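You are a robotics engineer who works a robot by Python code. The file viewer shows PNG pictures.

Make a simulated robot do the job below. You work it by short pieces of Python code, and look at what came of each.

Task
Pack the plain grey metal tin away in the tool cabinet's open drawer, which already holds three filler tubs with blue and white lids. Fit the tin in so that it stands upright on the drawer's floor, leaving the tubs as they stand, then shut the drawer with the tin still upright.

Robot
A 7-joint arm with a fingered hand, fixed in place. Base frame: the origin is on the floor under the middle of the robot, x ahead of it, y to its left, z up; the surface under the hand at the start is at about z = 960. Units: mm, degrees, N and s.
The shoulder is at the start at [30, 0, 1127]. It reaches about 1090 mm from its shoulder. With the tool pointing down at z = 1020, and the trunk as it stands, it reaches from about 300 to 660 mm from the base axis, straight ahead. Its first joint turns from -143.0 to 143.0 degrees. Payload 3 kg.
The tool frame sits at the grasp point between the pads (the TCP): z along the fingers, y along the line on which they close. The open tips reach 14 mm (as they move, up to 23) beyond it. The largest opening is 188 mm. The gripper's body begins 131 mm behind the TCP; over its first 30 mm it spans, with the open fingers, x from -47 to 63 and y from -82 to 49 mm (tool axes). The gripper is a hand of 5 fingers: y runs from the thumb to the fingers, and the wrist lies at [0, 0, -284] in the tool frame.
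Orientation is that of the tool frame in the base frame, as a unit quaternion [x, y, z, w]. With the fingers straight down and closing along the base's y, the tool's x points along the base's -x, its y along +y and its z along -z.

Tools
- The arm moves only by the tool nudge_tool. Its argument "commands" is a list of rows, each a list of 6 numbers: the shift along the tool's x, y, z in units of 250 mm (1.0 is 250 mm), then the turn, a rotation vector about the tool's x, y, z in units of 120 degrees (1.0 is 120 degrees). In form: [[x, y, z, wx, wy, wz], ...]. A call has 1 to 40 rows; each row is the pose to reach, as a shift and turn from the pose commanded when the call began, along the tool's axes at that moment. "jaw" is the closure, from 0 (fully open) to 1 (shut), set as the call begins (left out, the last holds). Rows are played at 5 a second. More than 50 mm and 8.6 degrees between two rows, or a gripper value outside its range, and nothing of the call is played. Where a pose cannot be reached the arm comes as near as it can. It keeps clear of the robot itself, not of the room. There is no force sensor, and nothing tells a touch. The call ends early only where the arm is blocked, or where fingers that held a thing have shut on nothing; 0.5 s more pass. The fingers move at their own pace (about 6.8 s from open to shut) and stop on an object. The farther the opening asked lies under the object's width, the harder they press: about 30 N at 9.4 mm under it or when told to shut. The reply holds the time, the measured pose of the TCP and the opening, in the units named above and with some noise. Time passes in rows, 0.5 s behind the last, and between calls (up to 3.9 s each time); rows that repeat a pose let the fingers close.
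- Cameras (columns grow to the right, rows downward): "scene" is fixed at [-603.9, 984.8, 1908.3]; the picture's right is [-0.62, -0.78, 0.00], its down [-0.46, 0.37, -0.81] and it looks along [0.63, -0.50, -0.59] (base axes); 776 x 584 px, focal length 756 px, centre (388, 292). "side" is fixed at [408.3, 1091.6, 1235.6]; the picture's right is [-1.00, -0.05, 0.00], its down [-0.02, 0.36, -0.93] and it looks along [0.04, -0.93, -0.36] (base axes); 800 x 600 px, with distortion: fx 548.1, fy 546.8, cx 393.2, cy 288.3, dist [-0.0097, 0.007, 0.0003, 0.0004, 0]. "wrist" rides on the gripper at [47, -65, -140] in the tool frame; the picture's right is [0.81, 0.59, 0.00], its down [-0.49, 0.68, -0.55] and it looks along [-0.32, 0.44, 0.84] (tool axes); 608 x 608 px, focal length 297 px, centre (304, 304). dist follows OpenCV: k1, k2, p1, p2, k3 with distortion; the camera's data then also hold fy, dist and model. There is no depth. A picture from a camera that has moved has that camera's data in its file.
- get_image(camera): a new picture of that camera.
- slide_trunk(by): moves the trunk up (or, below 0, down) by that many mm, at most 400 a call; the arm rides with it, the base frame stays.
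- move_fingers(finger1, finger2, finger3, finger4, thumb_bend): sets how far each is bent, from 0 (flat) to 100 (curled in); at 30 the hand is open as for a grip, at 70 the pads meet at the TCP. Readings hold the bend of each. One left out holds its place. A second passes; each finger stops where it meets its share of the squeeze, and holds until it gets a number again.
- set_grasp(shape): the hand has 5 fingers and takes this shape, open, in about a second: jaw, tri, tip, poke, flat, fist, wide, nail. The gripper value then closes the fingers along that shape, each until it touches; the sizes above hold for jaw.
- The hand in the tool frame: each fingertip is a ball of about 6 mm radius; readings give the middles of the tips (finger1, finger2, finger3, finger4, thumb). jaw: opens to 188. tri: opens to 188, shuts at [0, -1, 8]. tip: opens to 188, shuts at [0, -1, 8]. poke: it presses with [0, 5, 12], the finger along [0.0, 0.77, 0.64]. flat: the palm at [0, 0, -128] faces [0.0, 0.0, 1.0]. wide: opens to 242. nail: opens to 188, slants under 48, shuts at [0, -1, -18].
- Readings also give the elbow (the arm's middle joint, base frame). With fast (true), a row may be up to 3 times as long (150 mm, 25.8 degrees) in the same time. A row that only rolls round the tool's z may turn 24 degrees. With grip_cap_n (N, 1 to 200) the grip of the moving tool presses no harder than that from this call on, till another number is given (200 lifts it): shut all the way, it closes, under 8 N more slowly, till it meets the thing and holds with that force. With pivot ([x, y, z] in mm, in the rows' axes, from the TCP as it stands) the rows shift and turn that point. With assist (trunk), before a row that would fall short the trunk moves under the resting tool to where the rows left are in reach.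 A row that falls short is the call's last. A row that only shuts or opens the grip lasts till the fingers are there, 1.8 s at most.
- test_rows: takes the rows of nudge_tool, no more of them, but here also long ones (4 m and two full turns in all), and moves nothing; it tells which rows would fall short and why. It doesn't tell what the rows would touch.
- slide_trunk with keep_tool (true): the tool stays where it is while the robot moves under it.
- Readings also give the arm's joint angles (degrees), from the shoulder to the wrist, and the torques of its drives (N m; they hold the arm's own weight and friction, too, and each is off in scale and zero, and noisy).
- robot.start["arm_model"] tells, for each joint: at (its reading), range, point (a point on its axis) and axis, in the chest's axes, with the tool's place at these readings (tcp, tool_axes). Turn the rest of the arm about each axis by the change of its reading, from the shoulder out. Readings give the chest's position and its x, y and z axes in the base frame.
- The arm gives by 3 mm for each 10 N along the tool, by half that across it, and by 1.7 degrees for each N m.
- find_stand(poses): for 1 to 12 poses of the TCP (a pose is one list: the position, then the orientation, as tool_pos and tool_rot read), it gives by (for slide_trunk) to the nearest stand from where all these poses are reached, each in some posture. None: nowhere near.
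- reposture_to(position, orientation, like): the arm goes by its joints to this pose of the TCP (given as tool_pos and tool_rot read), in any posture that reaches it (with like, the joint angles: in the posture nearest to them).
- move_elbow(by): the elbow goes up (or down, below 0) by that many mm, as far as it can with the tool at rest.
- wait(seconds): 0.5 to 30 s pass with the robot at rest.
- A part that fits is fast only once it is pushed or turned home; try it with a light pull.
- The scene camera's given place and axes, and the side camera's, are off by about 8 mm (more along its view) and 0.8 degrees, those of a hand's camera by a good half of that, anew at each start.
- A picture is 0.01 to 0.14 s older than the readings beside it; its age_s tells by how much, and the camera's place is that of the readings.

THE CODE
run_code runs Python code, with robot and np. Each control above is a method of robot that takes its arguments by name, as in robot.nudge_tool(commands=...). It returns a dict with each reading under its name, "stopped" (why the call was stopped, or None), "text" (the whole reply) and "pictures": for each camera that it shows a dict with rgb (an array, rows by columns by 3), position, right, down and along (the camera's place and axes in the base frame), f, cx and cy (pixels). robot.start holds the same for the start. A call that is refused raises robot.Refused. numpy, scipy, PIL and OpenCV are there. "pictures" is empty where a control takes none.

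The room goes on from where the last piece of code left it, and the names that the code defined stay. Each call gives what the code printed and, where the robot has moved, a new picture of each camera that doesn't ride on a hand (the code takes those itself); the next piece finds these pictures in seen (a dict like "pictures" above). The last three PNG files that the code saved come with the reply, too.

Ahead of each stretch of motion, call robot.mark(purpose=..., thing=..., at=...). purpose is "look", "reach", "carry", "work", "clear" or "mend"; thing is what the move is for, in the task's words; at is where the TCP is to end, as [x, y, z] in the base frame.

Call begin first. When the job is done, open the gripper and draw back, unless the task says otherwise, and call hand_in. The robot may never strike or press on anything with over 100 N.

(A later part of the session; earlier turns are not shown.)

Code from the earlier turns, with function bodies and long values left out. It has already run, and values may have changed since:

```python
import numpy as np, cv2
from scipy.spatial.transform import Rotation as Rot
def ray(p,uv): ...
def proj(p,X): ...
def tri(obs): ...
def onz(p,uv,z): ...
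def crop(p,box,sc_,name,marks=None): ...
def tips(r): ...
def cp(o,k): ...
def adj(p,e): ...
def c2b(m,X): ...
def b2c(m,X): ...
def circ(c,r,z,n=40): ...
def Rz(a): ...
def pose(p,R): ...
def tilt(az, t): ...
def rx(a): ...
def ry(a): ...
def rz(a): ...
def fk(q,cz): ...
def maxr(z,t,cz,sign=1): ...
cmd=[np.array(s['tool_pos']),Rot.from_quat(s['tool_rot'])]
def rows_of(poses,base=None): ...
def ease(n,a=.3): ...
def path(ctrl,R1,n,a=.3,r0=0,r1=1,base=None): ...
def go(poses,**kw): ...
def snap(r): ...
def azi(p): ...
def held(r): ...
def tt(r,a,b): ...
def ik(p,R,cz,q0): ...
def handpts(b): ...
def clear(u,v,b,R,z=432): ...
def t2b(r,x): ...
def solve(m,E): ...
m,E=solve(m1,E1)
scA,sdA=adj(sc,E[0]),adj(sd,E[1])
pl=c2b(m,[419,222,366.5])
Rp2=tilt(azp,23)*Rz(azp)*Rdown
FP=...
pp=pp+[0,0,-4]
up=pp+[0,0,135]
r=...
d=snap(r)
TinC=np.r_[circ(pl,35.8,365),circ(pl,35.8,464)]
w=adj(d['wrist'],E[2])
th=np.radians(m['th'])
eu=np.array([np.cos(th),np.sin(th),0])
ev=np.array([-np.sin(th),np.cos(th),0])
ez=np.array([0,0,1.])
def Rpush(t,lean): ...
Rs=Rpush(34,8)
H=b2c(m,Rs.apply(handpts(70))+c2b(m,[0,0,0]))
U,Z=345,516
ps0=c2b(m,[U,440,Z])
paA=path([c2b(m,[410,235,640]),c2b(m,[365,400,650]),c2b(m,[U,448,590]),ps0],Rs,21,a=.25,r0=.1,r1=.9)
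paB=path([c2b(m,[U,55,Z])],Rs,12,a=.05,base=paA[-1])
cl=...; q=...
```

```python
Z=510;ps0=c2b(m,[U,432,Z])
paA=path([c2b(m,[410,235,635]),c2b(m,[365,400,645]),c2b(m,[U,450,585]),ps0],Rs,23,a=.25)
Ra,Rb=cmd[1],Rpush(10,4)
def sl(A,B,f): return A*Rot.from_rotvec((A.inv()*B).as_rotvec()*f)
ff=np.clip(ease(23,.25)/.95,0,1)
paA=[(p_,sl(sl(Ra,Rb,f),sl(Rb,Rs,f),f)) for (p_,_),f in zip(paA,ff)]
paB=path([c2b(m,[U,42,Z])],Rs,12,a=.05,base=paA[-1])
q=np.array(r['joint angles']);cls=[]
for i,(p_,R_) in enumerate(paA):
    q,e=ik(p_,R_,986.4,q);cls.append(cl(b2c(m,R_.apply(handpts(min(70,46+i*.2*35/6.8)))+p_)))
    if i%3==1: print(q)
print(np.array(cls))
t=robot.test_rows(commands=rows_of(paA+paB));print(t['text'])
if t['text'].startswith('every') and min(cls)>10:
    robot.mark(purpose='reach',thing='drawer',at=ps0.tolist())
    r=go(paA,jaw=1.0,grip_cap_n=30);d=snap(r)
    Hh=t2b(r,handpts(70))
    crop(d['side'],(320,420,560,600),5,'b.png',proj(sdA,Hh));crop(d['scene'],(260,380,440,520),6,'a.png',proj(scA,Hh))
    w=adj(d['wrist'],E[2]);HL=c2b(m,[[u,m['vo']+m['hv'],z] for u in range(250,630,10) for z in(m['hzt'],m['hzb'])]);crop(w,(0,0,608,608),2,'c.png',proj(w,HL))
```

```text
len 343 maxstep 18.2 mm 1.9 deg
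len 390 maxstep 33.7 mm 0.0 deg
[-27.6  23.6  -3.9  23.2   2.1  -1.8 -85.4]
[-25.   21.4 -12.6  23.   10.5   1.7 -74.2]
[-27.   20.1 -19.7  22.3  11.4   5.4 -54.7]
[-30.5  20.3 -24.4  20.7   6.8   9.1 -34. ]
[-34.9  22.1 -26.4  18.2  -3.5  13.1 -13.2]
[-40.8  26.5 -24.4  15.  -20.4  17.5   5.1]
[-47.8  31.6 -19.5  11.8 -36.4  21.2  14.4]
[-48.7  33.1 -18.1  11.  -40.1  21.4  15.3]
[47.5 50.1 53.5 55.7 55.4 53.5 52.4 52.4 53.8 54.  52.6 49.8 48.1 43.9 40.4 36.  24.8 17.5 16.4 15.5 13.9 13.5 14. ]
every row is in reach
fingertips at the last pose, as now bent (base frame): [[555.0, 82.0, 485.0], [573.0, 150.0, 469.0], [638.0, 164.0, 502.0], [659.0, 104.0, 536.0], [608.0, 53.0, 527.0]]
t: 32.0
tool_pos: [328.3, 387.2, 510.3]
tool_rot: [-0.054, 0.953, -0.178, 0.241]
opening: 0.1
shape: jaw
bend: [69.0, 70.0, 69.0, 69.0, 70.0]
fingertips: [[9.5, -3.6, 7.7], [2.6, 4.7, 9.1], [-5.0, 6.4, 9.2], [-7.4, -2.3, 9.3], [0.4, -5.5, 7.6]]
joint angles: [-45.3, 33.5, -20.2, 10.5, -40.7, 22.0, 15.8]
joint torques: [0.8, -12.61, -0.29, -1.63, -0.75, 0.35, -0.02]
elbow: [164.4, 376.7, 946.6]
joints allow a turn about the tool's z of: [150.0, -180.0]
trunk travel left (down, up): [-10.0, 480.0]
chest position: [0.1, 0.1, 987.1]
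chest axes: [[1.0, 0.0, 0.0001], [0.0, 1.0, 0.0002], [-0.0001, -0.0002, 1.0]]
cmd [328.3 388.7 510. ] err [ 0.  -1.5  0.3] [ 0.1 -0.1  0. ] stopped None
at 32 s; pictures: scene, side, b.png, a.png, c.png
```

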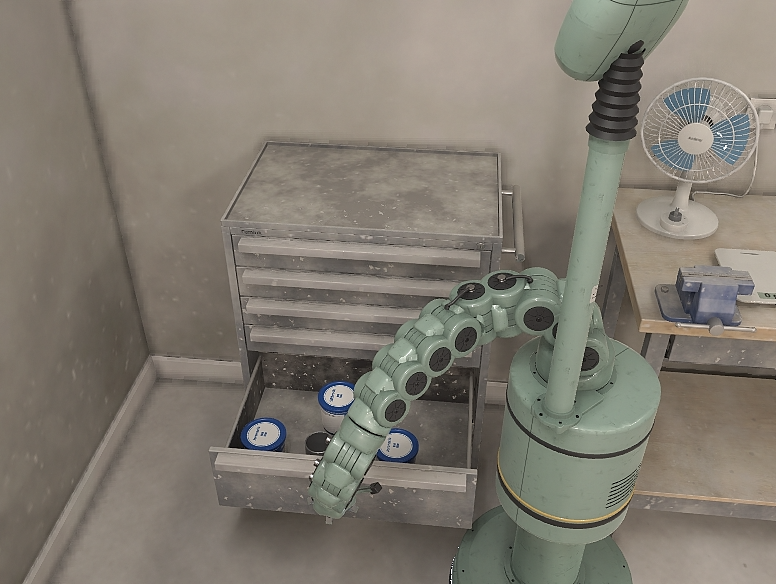

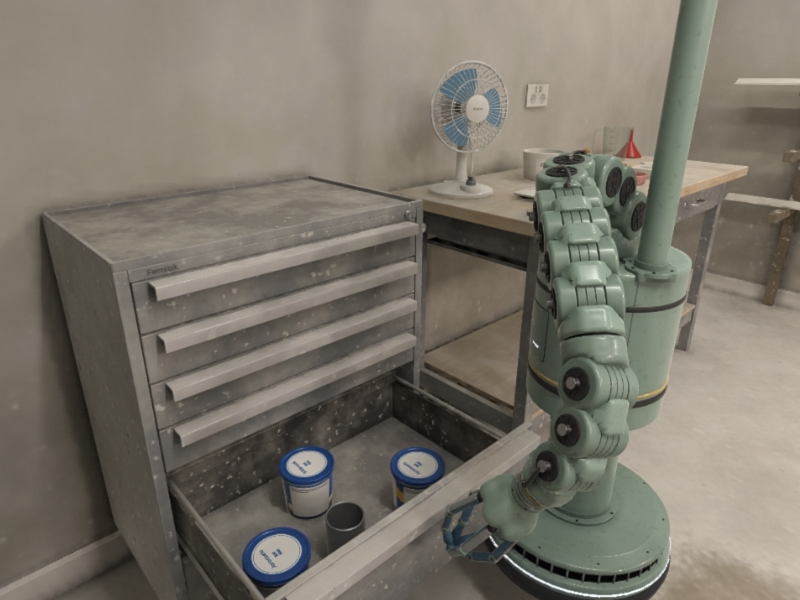

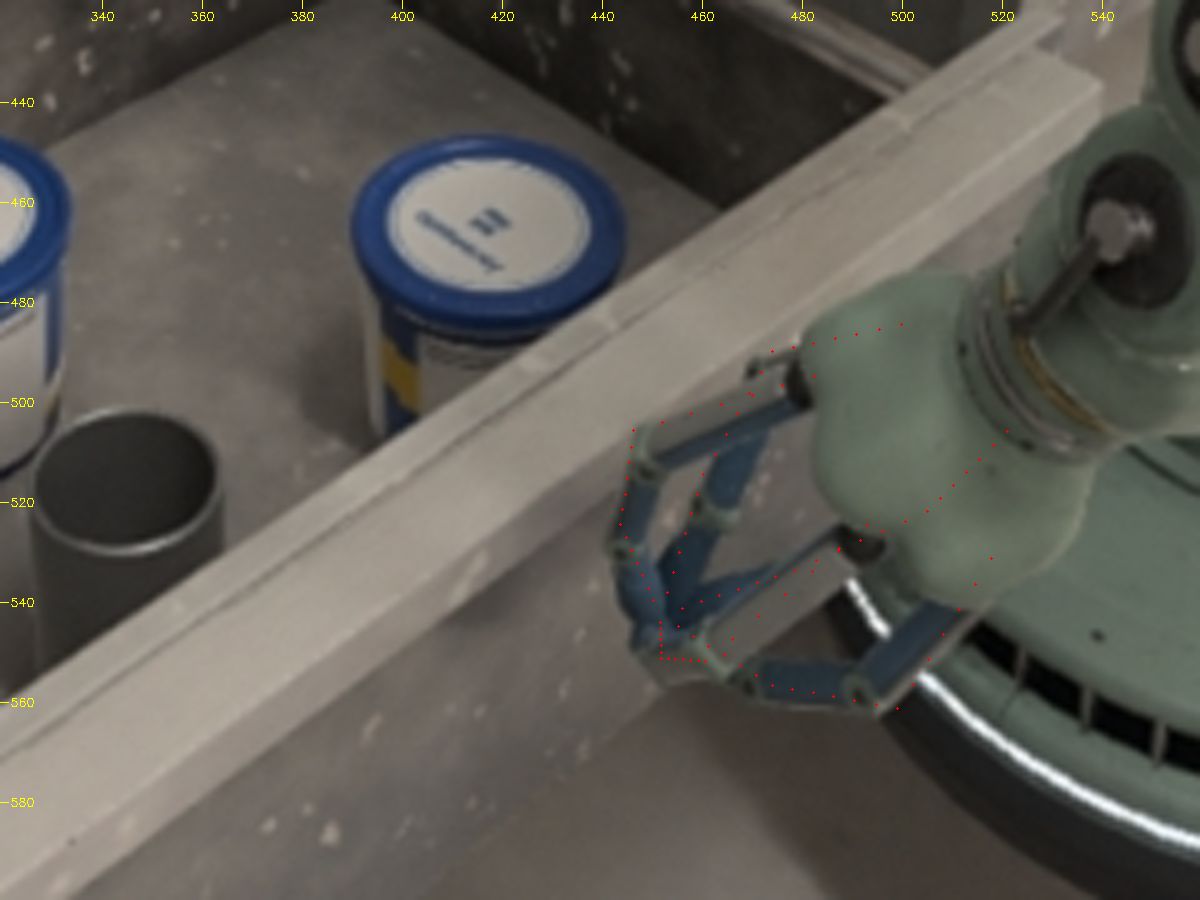

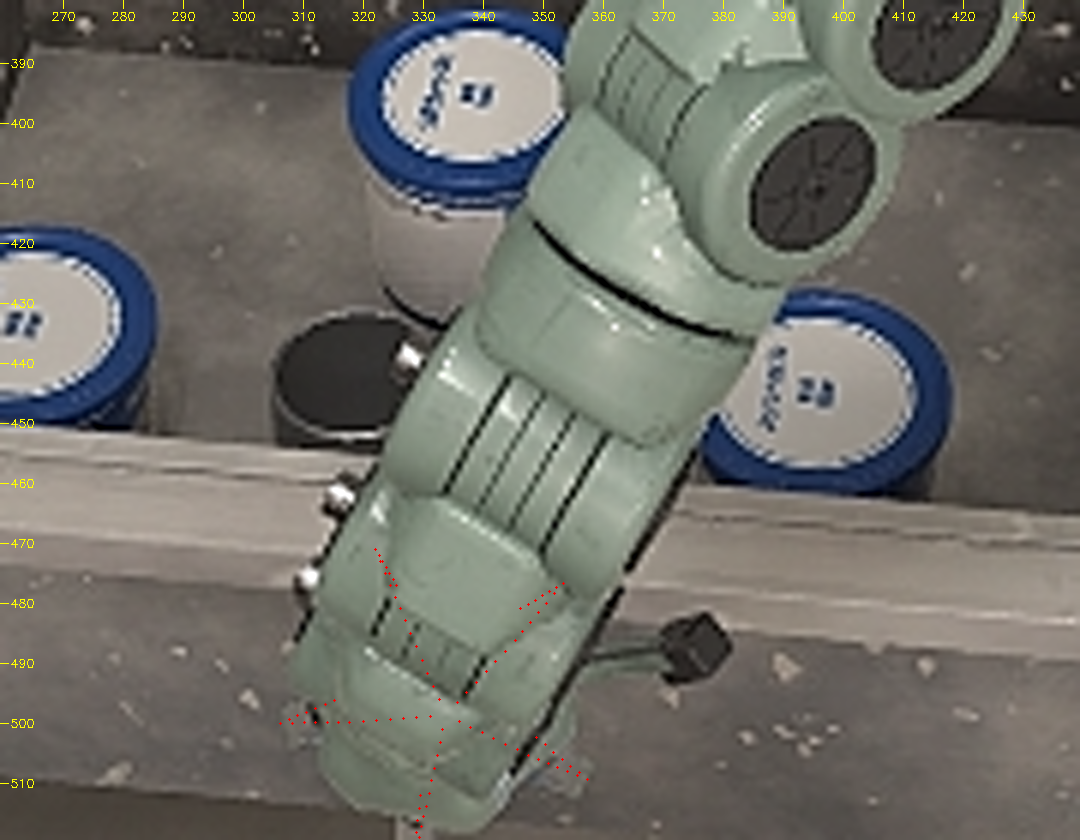

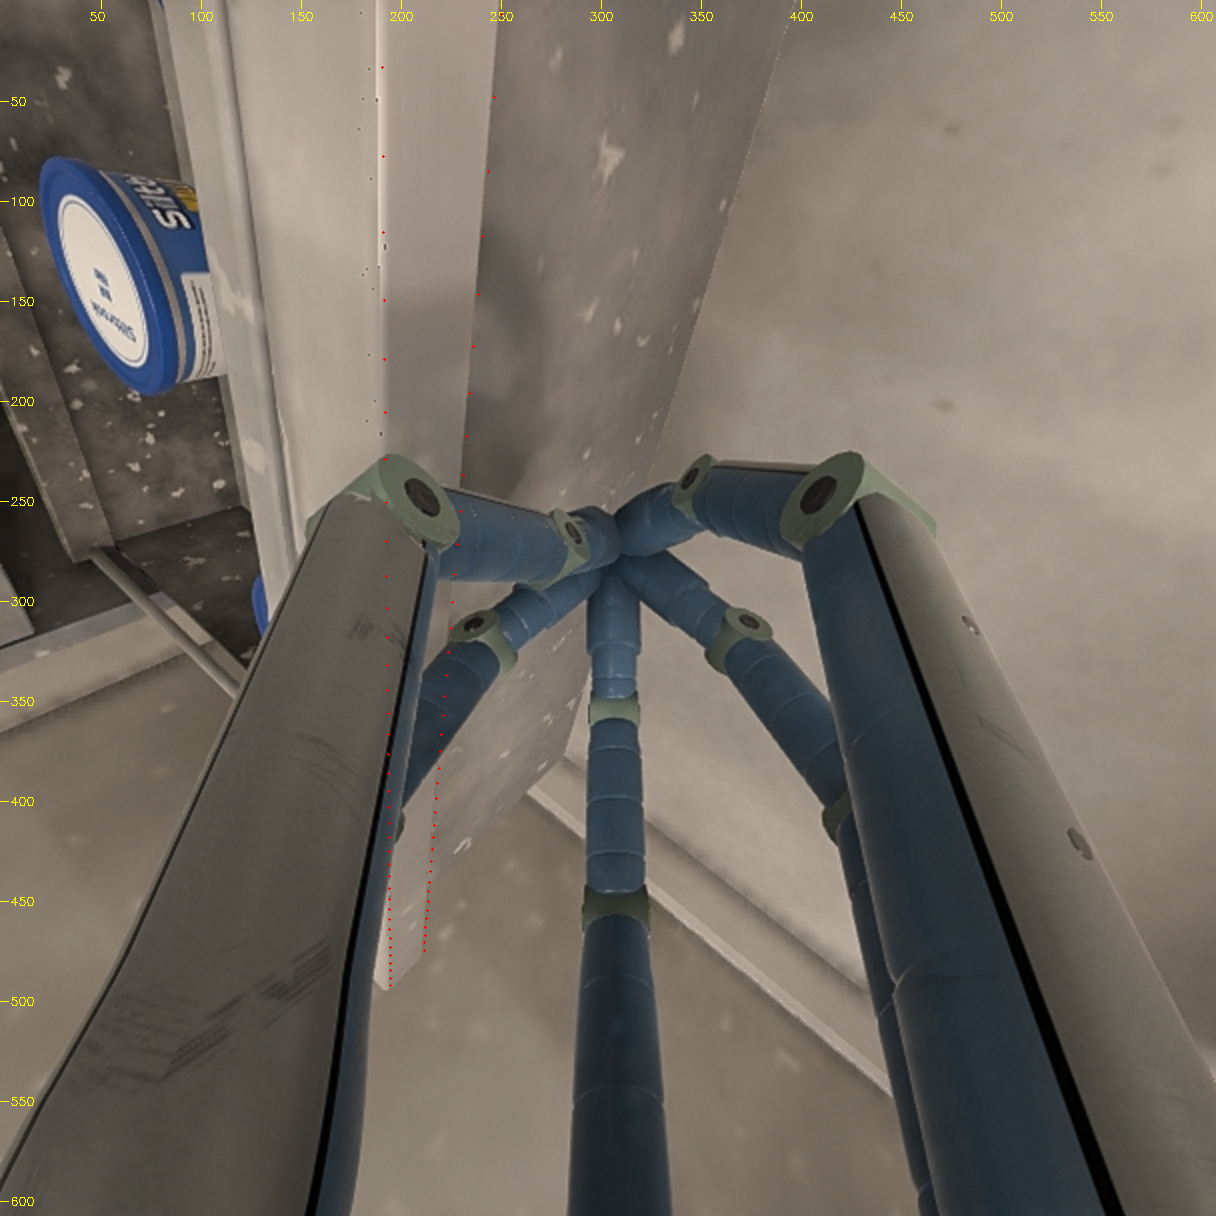

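```python
st=np.array([3,5,6,6,7,9,12,15]+[17]*15+[15,12,9,6,4,2],float);st*=(432-65)/st.sum()
vs=432-np.cumsum(st)
robot.mark(purpose='work',thing='drawer',at=c2b(m,[U,52,Z]).tolist())
r=go([(c2b(m,[U,v,Z]),Rs) for v in vs]);d=snap(r)
print(b2c(m,r['tool_pos']))
def front(v): return c2b(m,[[u,v+m['hv'],z] for u in np.linspace(m['hR'],m['hL'],30) for z in(m['hzt'],m['hzb'])]+[[u,v,z] for u in(m['uR'],m['uL']) for z in np.linspace(m['zb'],m['zt'],8)])
crop(d['side'],(140,340,440,600),4,'b.png',proj(sdA,front(0)));crop(d['scene'],(230,320,500,440),5,'a.png',proj(scA,front(0)))
w=adj(d['wrist'],E[2]);crop(w,(0,0,608,608),2,'c.png')
```

```text
t: 38.2
tool_pos: [585.9, 129.0, 510.1]
tool_rot: [-0.055, 0.953, -0.178, 0.241]
opening: 5.3
shape: jaw
bend: [69.0, 70.0, 69.0, 69.0, 69.0]
fingertips: [[8.5, -3.5, 7.4], [5.0, 5.2, 7.2], [-4.6, 6.9, 8.5], [-6.6, -1.6, 8.4], [0.7, -5.7, 5.8]]
joint angles: [-14.1, 30.2, -13.5, 17.5, -77.3, 11.6, 16.0]
joint torques: [0.64, -13.29, 0.94, -1.08, -0.45, 0.95, 0.1]
elbow: [375.3, 196.8, 964.4]
joints allow a turn about the tool's z of: [180.0, -190.0]
trunk travel left (down, up): [-10.0, 480.0]
chest position: [0.2, 0.2, 986.8]
chest axes: [[1.0, 0.0, 0.0], [0.0, 1.0, 0.0], [0.0, 0.0, 1.0]]
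cmd [587.7 129.1 510. ] err [-1.8 -0.1  0.1] [ 0.  -0.1  0.1] stopped None
[343.7  66.2 510.1]
at 38 s; pictures: scene, side, b.png, a.png, c.png
```

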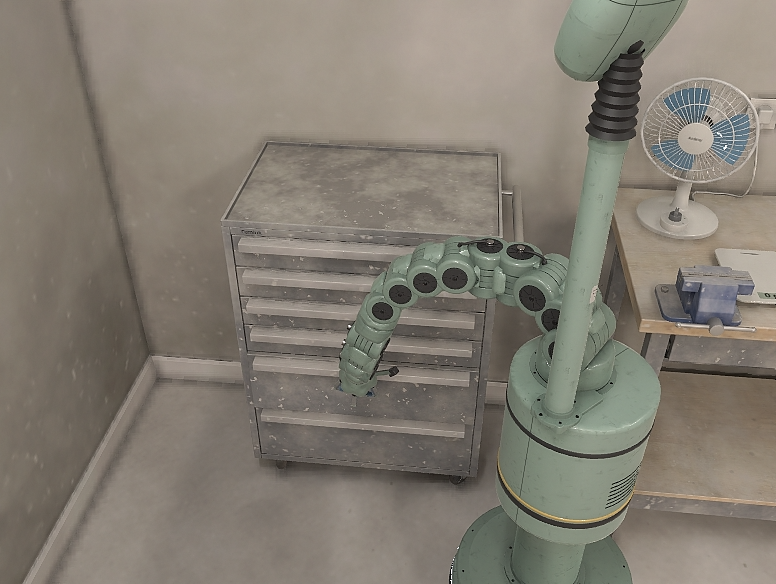

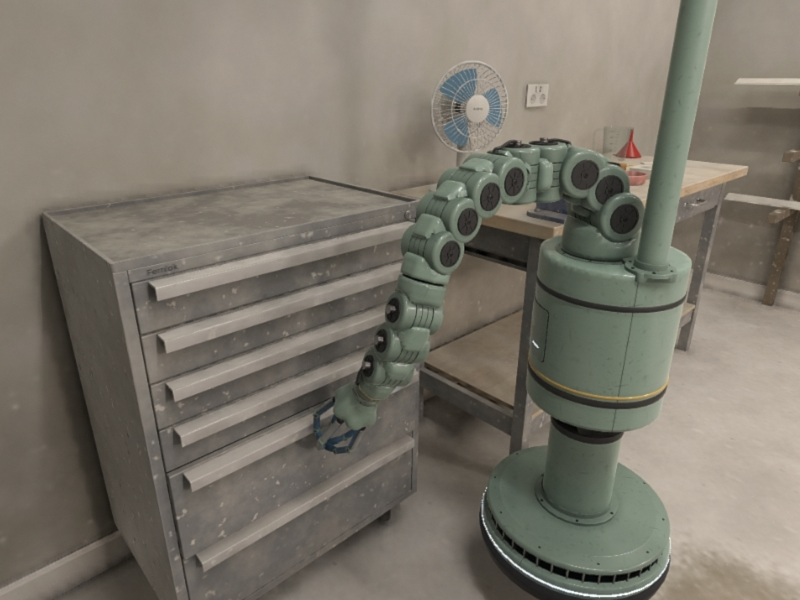

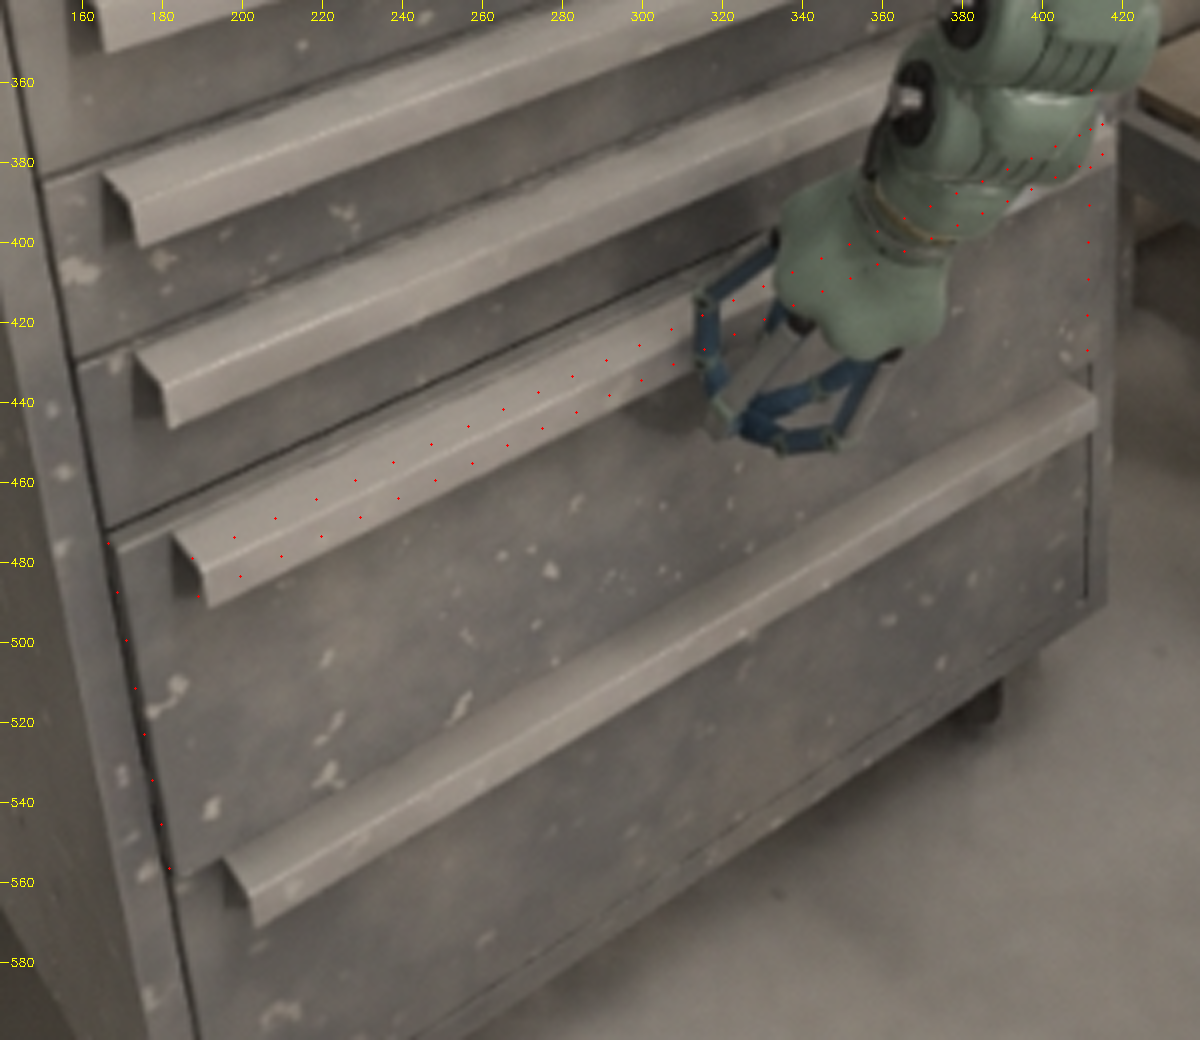

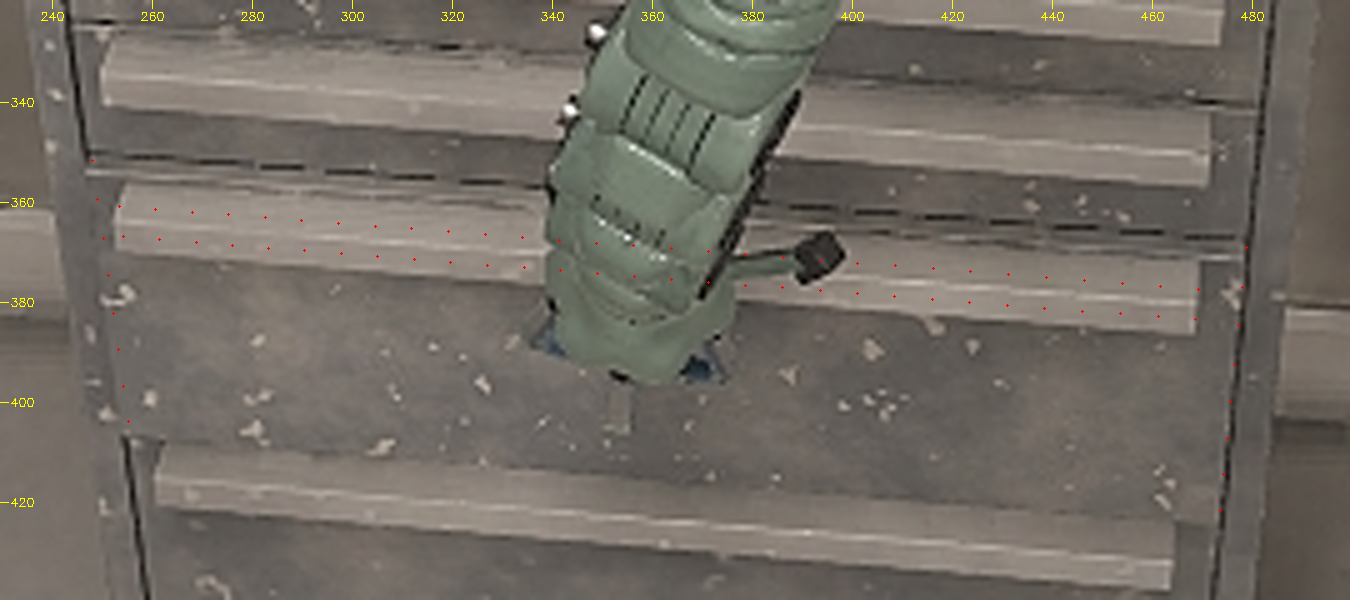

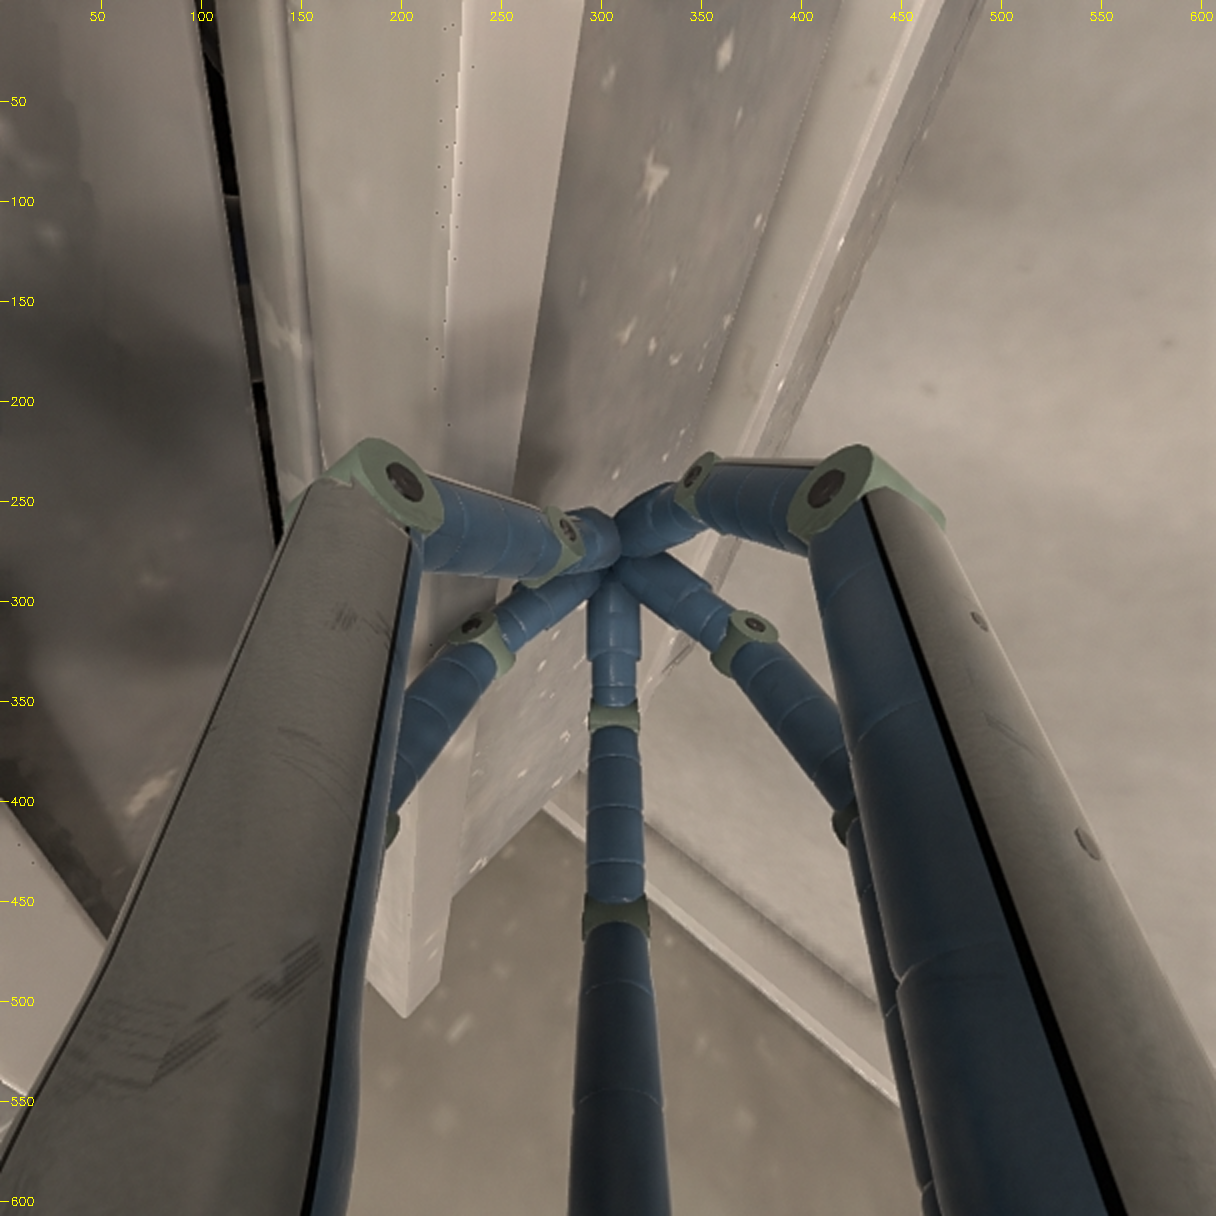

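```python
def vgap(cam,uv,u,z):
    vv=np.linspace(-15,40,551);e=np.linalg.norm(proj(cam,c2b(m,[[u,v+m['hv'],z] for v in vv]))-uv,axis=1);return round(vv[e.argmin()],1),round(e.min(),1)
g=[vgap(sdA,cp((140,340),4)(209,607),m['hL'],m['hzb']),vgap(scA,cp((230,320),5)(1195,334),m['hR'],m['hzb']),vgap(scA,cp((230,320),5)(117,250),m['hL'],m['hzb'])];print(g)
gap=np.mean([a for a,_ in g]);vend=65-min(gap,14)-2;print(gap,vend)
robot.mark(purpose='work',thing='drawer',at=c2b(m,[U,vend,Z]).tolist())
r=go([(c2b(m,[U,65+(vend-65)*f,Z]),Rs) for f in(.2,.45,.7,.88,1)]);d=snap(r)
print(b2c(m,r['tool_pos']))
crop(d['side'],(140,340,440,600),4,'b.png',proj(sdA,front(0)));crop(d['scene'],(230,320,500,440),5,'a.png',proj(scA,front(0)))
crop(d['wrist'],(0,0,608,608),2,'c.png')
```

```text
[(np.float64(10.4), np.float64(0.3)), (np.float64(11.4), np.float64(0.0)), (np.float64(11.4), np.float64(0.2))]
11.066666666666668 51.93333333333333
t: 39.6
tool_pos: [595.5, 122.7, 509.6]
tool_rot: [-0.056, 0.952, -0.178, 0.242]
opening: 8.2
shape: jaw
bend: [69.0, 69.0, 68.0, 69.0, 67.0]
fingertips: [[7.7, -3.6, 7.7], [4.8, 6.4, 8.0], [-5.9, 7.8, 8.1], [-7.6, -1.7, 8.7], [0.1, -10.2, 6.1]]
joint angles: [-13.3, 30.3, -13.0, 17.3, -78.3, 11.4, 14.9]
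joint torques: [2.55, -14.46, 3.88, -1.38, -0.52, 2.97, 0.08]
elbow: [383.2, 192.4, 962.8]
joints allow a turn about the tool's z of: [180.0, -190.0]
trunk travel left (down, up): [-10.0, 480.0]
chest position: [0.1, 0.3, 986.8]
chest axes: [[1.0, 0.0, 0.0001], [0.0, 1.0, -0.0001], [-0.0001, 0.0001, 1.0]]
cmd [596.9 119.8 510. ] err [-1.4  2.9 -0.4] [ 0.  -0.2  0.2] stopped None
[346.1  55.  509.6]
at 42 s; pictures: scene, side, b.png, a.png, c.png
```

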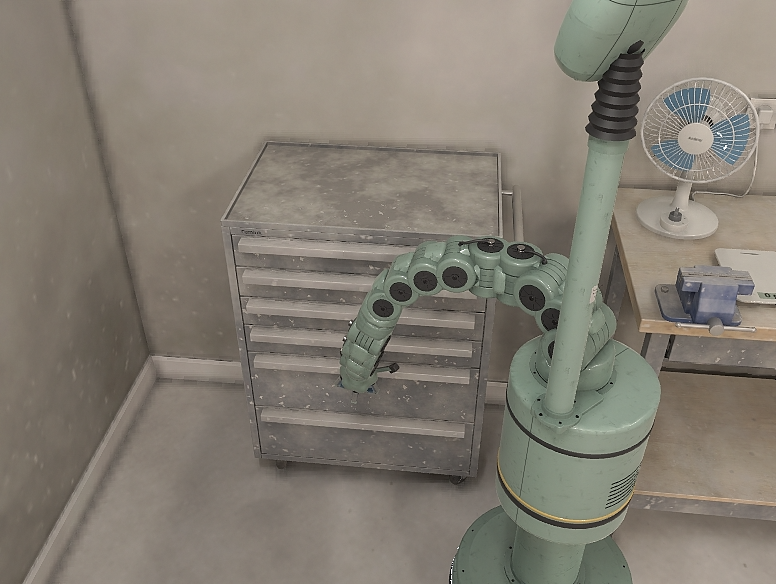

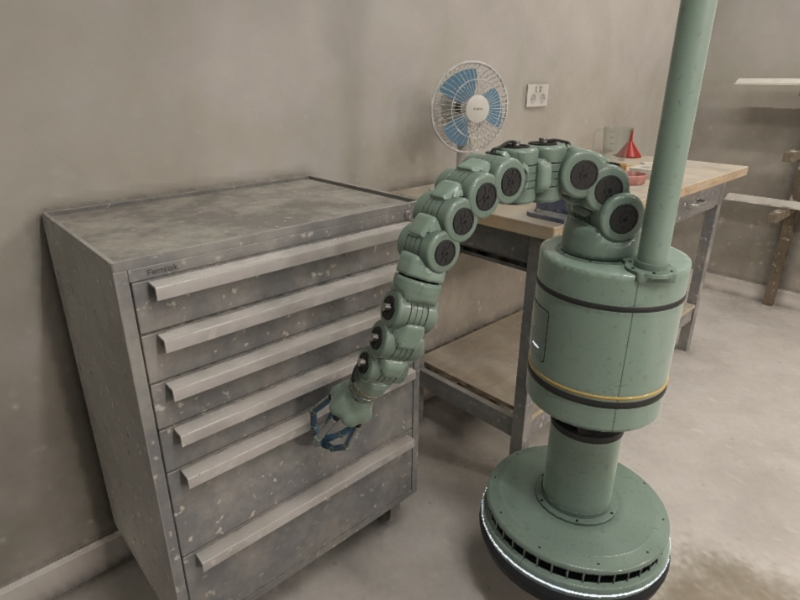

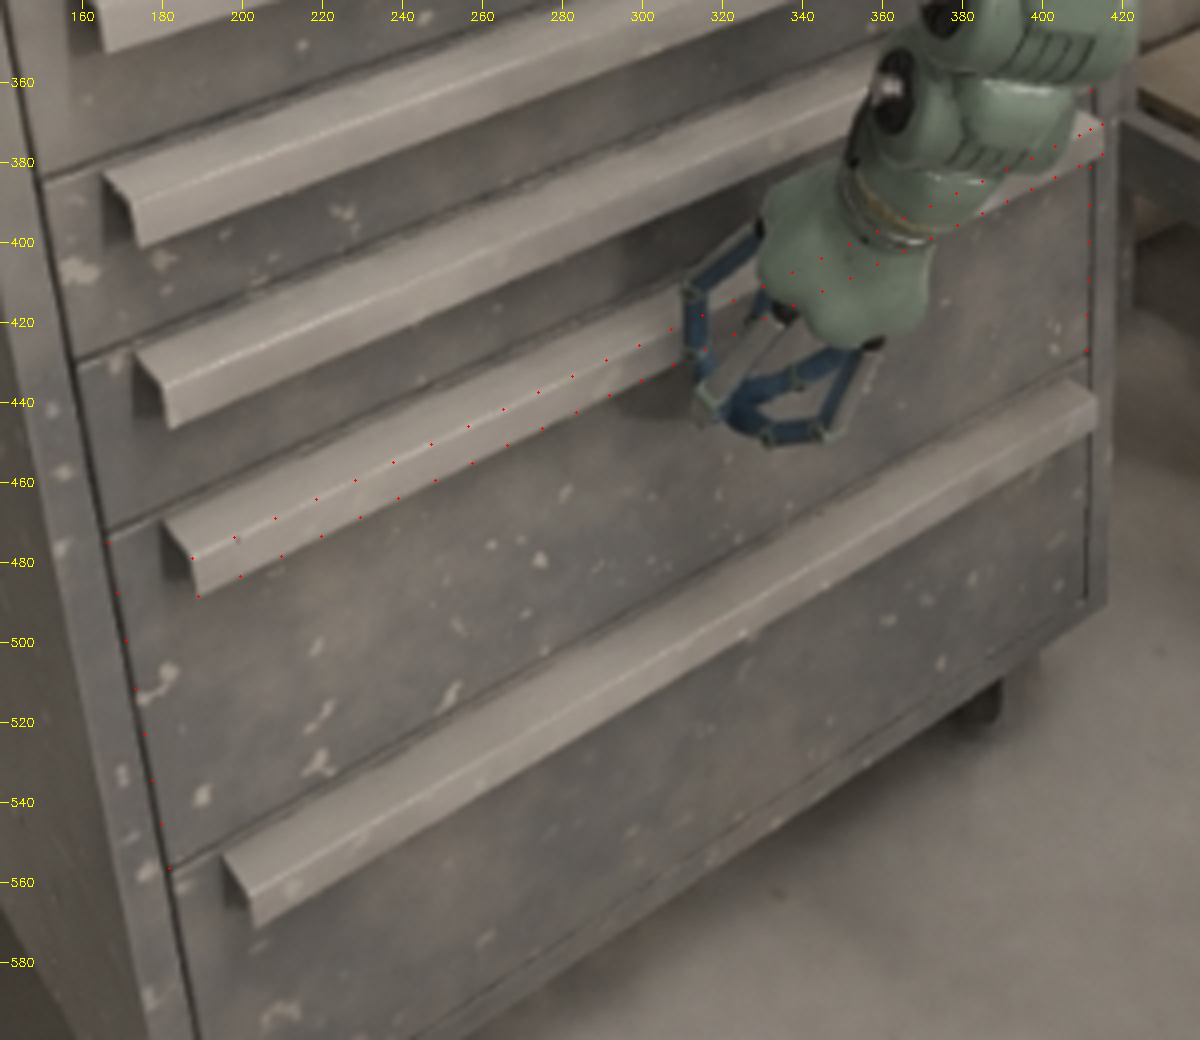

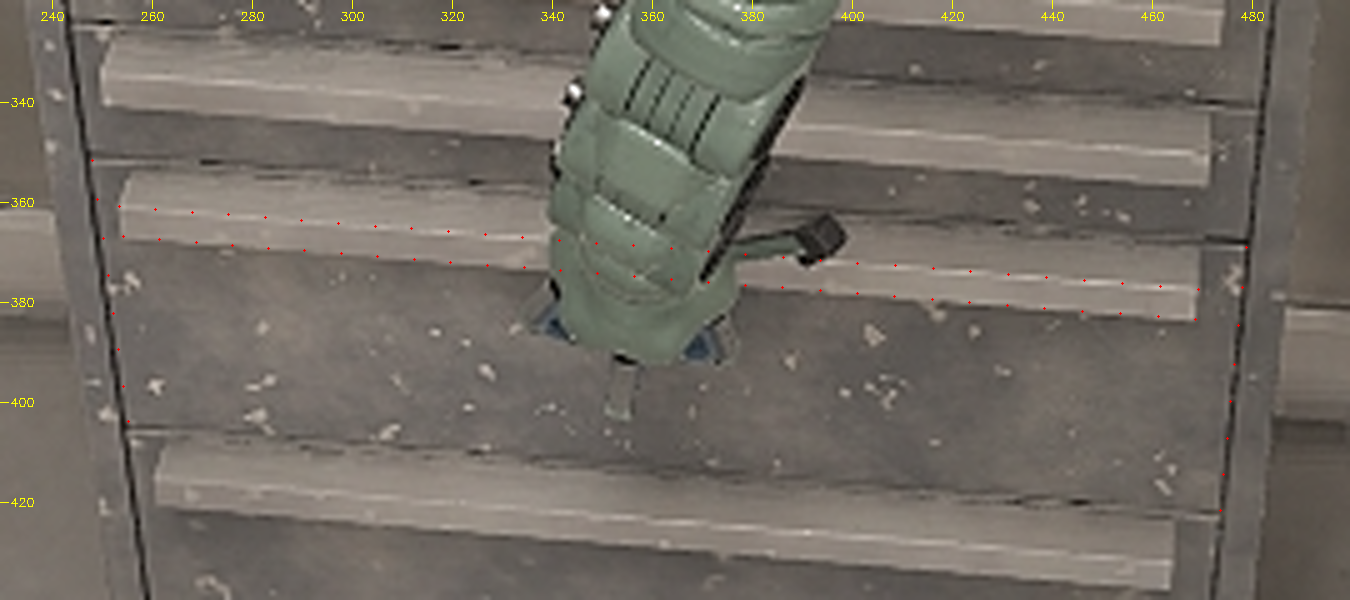

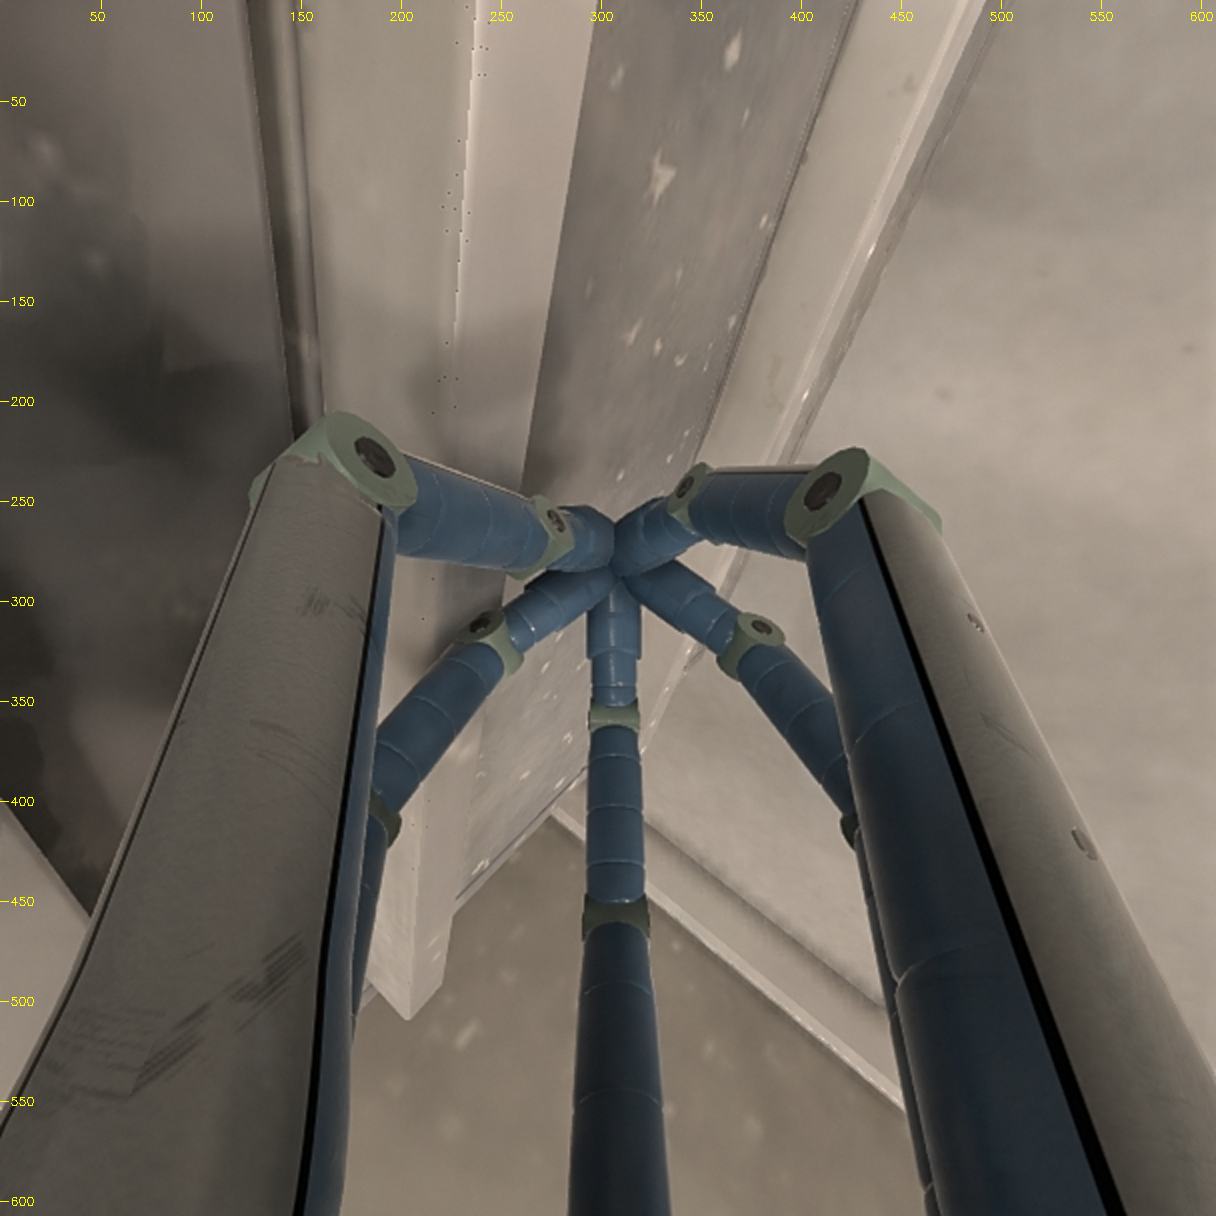

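```python
pe=c2b(m,[U,250,590])
pa=path([c2b(m,[U,140,Z+5]),pe],Rs,14,a=.12)
t=robot.test_rows(commands=rows_of(pa));print(t['text'])
if t['text'].startswith('every'):
    robot.mark(purpose='clear',thing='drawer',at=pe.tolist())
    r=go(pa,jaw=0.0);d=snap(r)
    crop(d['side'],(140,340,440,600),4,'b.png',proj(sdA,front(0)));crop(d['scene'],(230,320,500,440),5,'a.png',proj(scA,front(0)))
```

```text
len 216 maxstep 16.9 mm 0.0 deg
every row is in reach
fingertips at the last pose, as now bent (base frame): [[451.0, 254.0, 583.0], [456.0, 262.0, 580.0], [464.0, 265.0, 583.0], [461.0, 258.0, 587.0], [458.0, 248.0, 591.0]]
t: 45.3
tool_pos: [557.5, 157.8, 497.7]
tool_rot: [-0.05, 0.965, -0.146, 0.213]
opening: 171.5
shape: jaw
bend: [33.0, 33.0, 33.0, 36.0, 33.0]
fingertips: [[89.3, -28.3, 8.1], [54.9, 75.0, 8.0], [-55.0, 74.7, 8.2], [-82.3, -26.6, 4.0], [-0.6, -96.0, 5.8]]
joint angles: [-16.5, 29.9, -13.3, 18.0, -72.9, 10.0, 15.3]
joint torques: [6.86, -42.82, 10.97, -7.13, -1.73, 17.8, -0.26]
elbow: [368.8, 212.0, 969.1]
joints allow a turn about the tool's z of: [170.0, -190.0]
trunk travel left (down, up): [-10.0, 480.0]
chest position: [0.3, -0.6, 986.6]
chest axes: [[1.0, 0.0001, -0.0007], [-0.0001, 1.0, -0.0006], [0.0007, 0.0006, 1.0]]
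stopped in row 5: the arm was blocked; the commanded pose is now the measured one
cmd [456.9 259.9 590. ] err [ 100.6 -102.1  -92.3] [ 3.8  3.4 -0.2] stopped stopped in row 5: the arm was blocked; the commanded pose is now the measured one
at 45 s; pictures: scene, side, b.png, a.png
```

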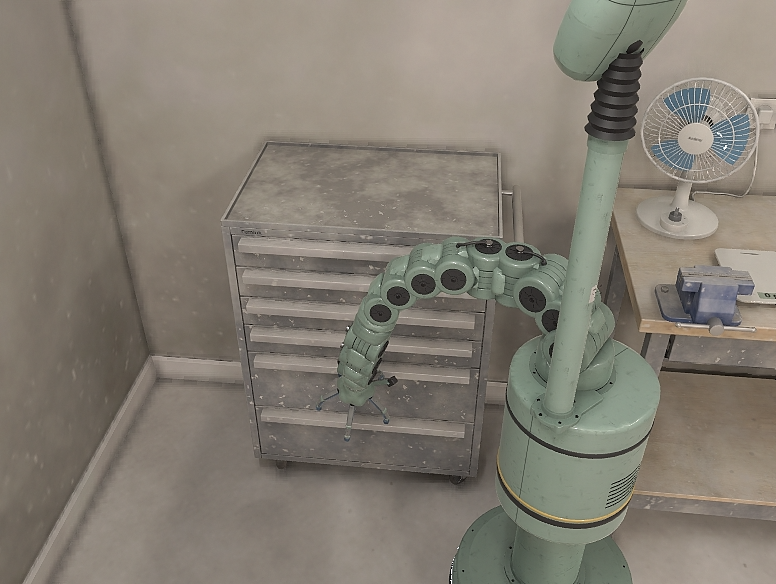

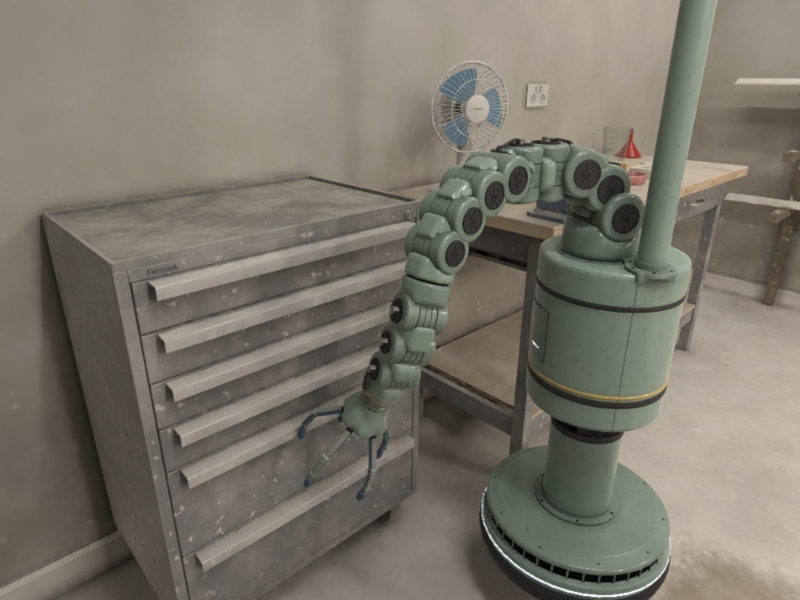

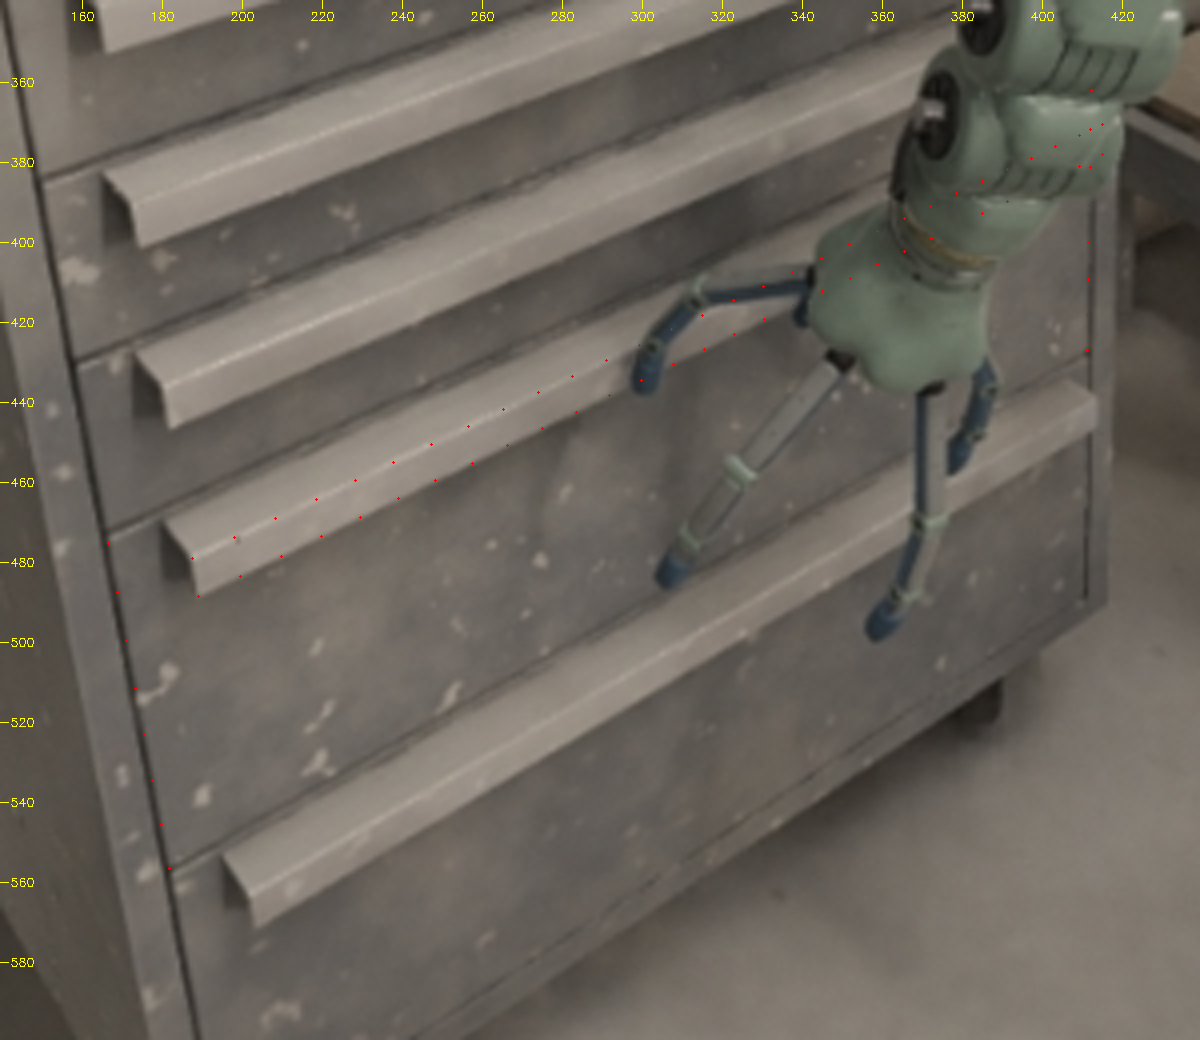

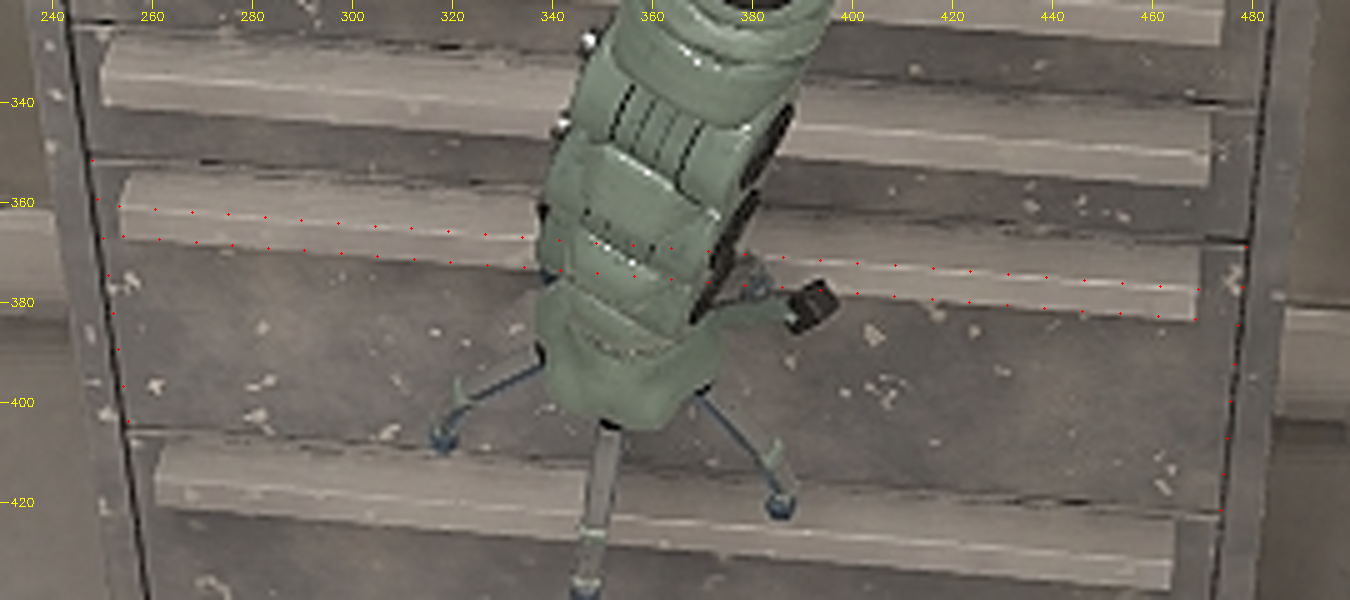

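```python
print(b2c(m,r['tool_pos']));print(b2c(m,tips(r)))
cmd[0],cmd[1]=np.array(r['tool_pos']),Rot.from_quat(r['tool_rot'])
w=robot.get_image(camera='wrist');print(w['text']);crop(w['pictures']['wrist'],(0,0,608,608),2,'c.png')
q=np.array(r['joint angles']);cpnt=cmd[1].inv().apply((tips(r)[3]+tips(r)[4])/2+[0,0,10]-cmd[0])
def cpos(q):p,R,_=fk(q,986.6);return p+R@cpnt
J=np.array([(cpos(q+np.eye(7)[i]*.01)-cpos(q))/np.radians(.01)/1000 for i in range(7)])
F=np.linalg.lstsq(J,np.array(r['joint torques'])-[.6,-13.3,.5,-1.1,-.45,.5,.1],rcond=None)[0];print('force u,v,z',F@eu,F@ev,F[2])
```

```text
[344.  106.6 497.7]
[[259.4 130.  463.9]
 [352.3 184.  446.3]
 [434.8 125.8 489.8]
 [389.1  42.8 534.9]
 [282.8  36.5 522. ]]
taken
force u,v,z -1.6096491274228024 -13.472437208192304 13.426839087843343
at 45 s; pictures: c.png
```

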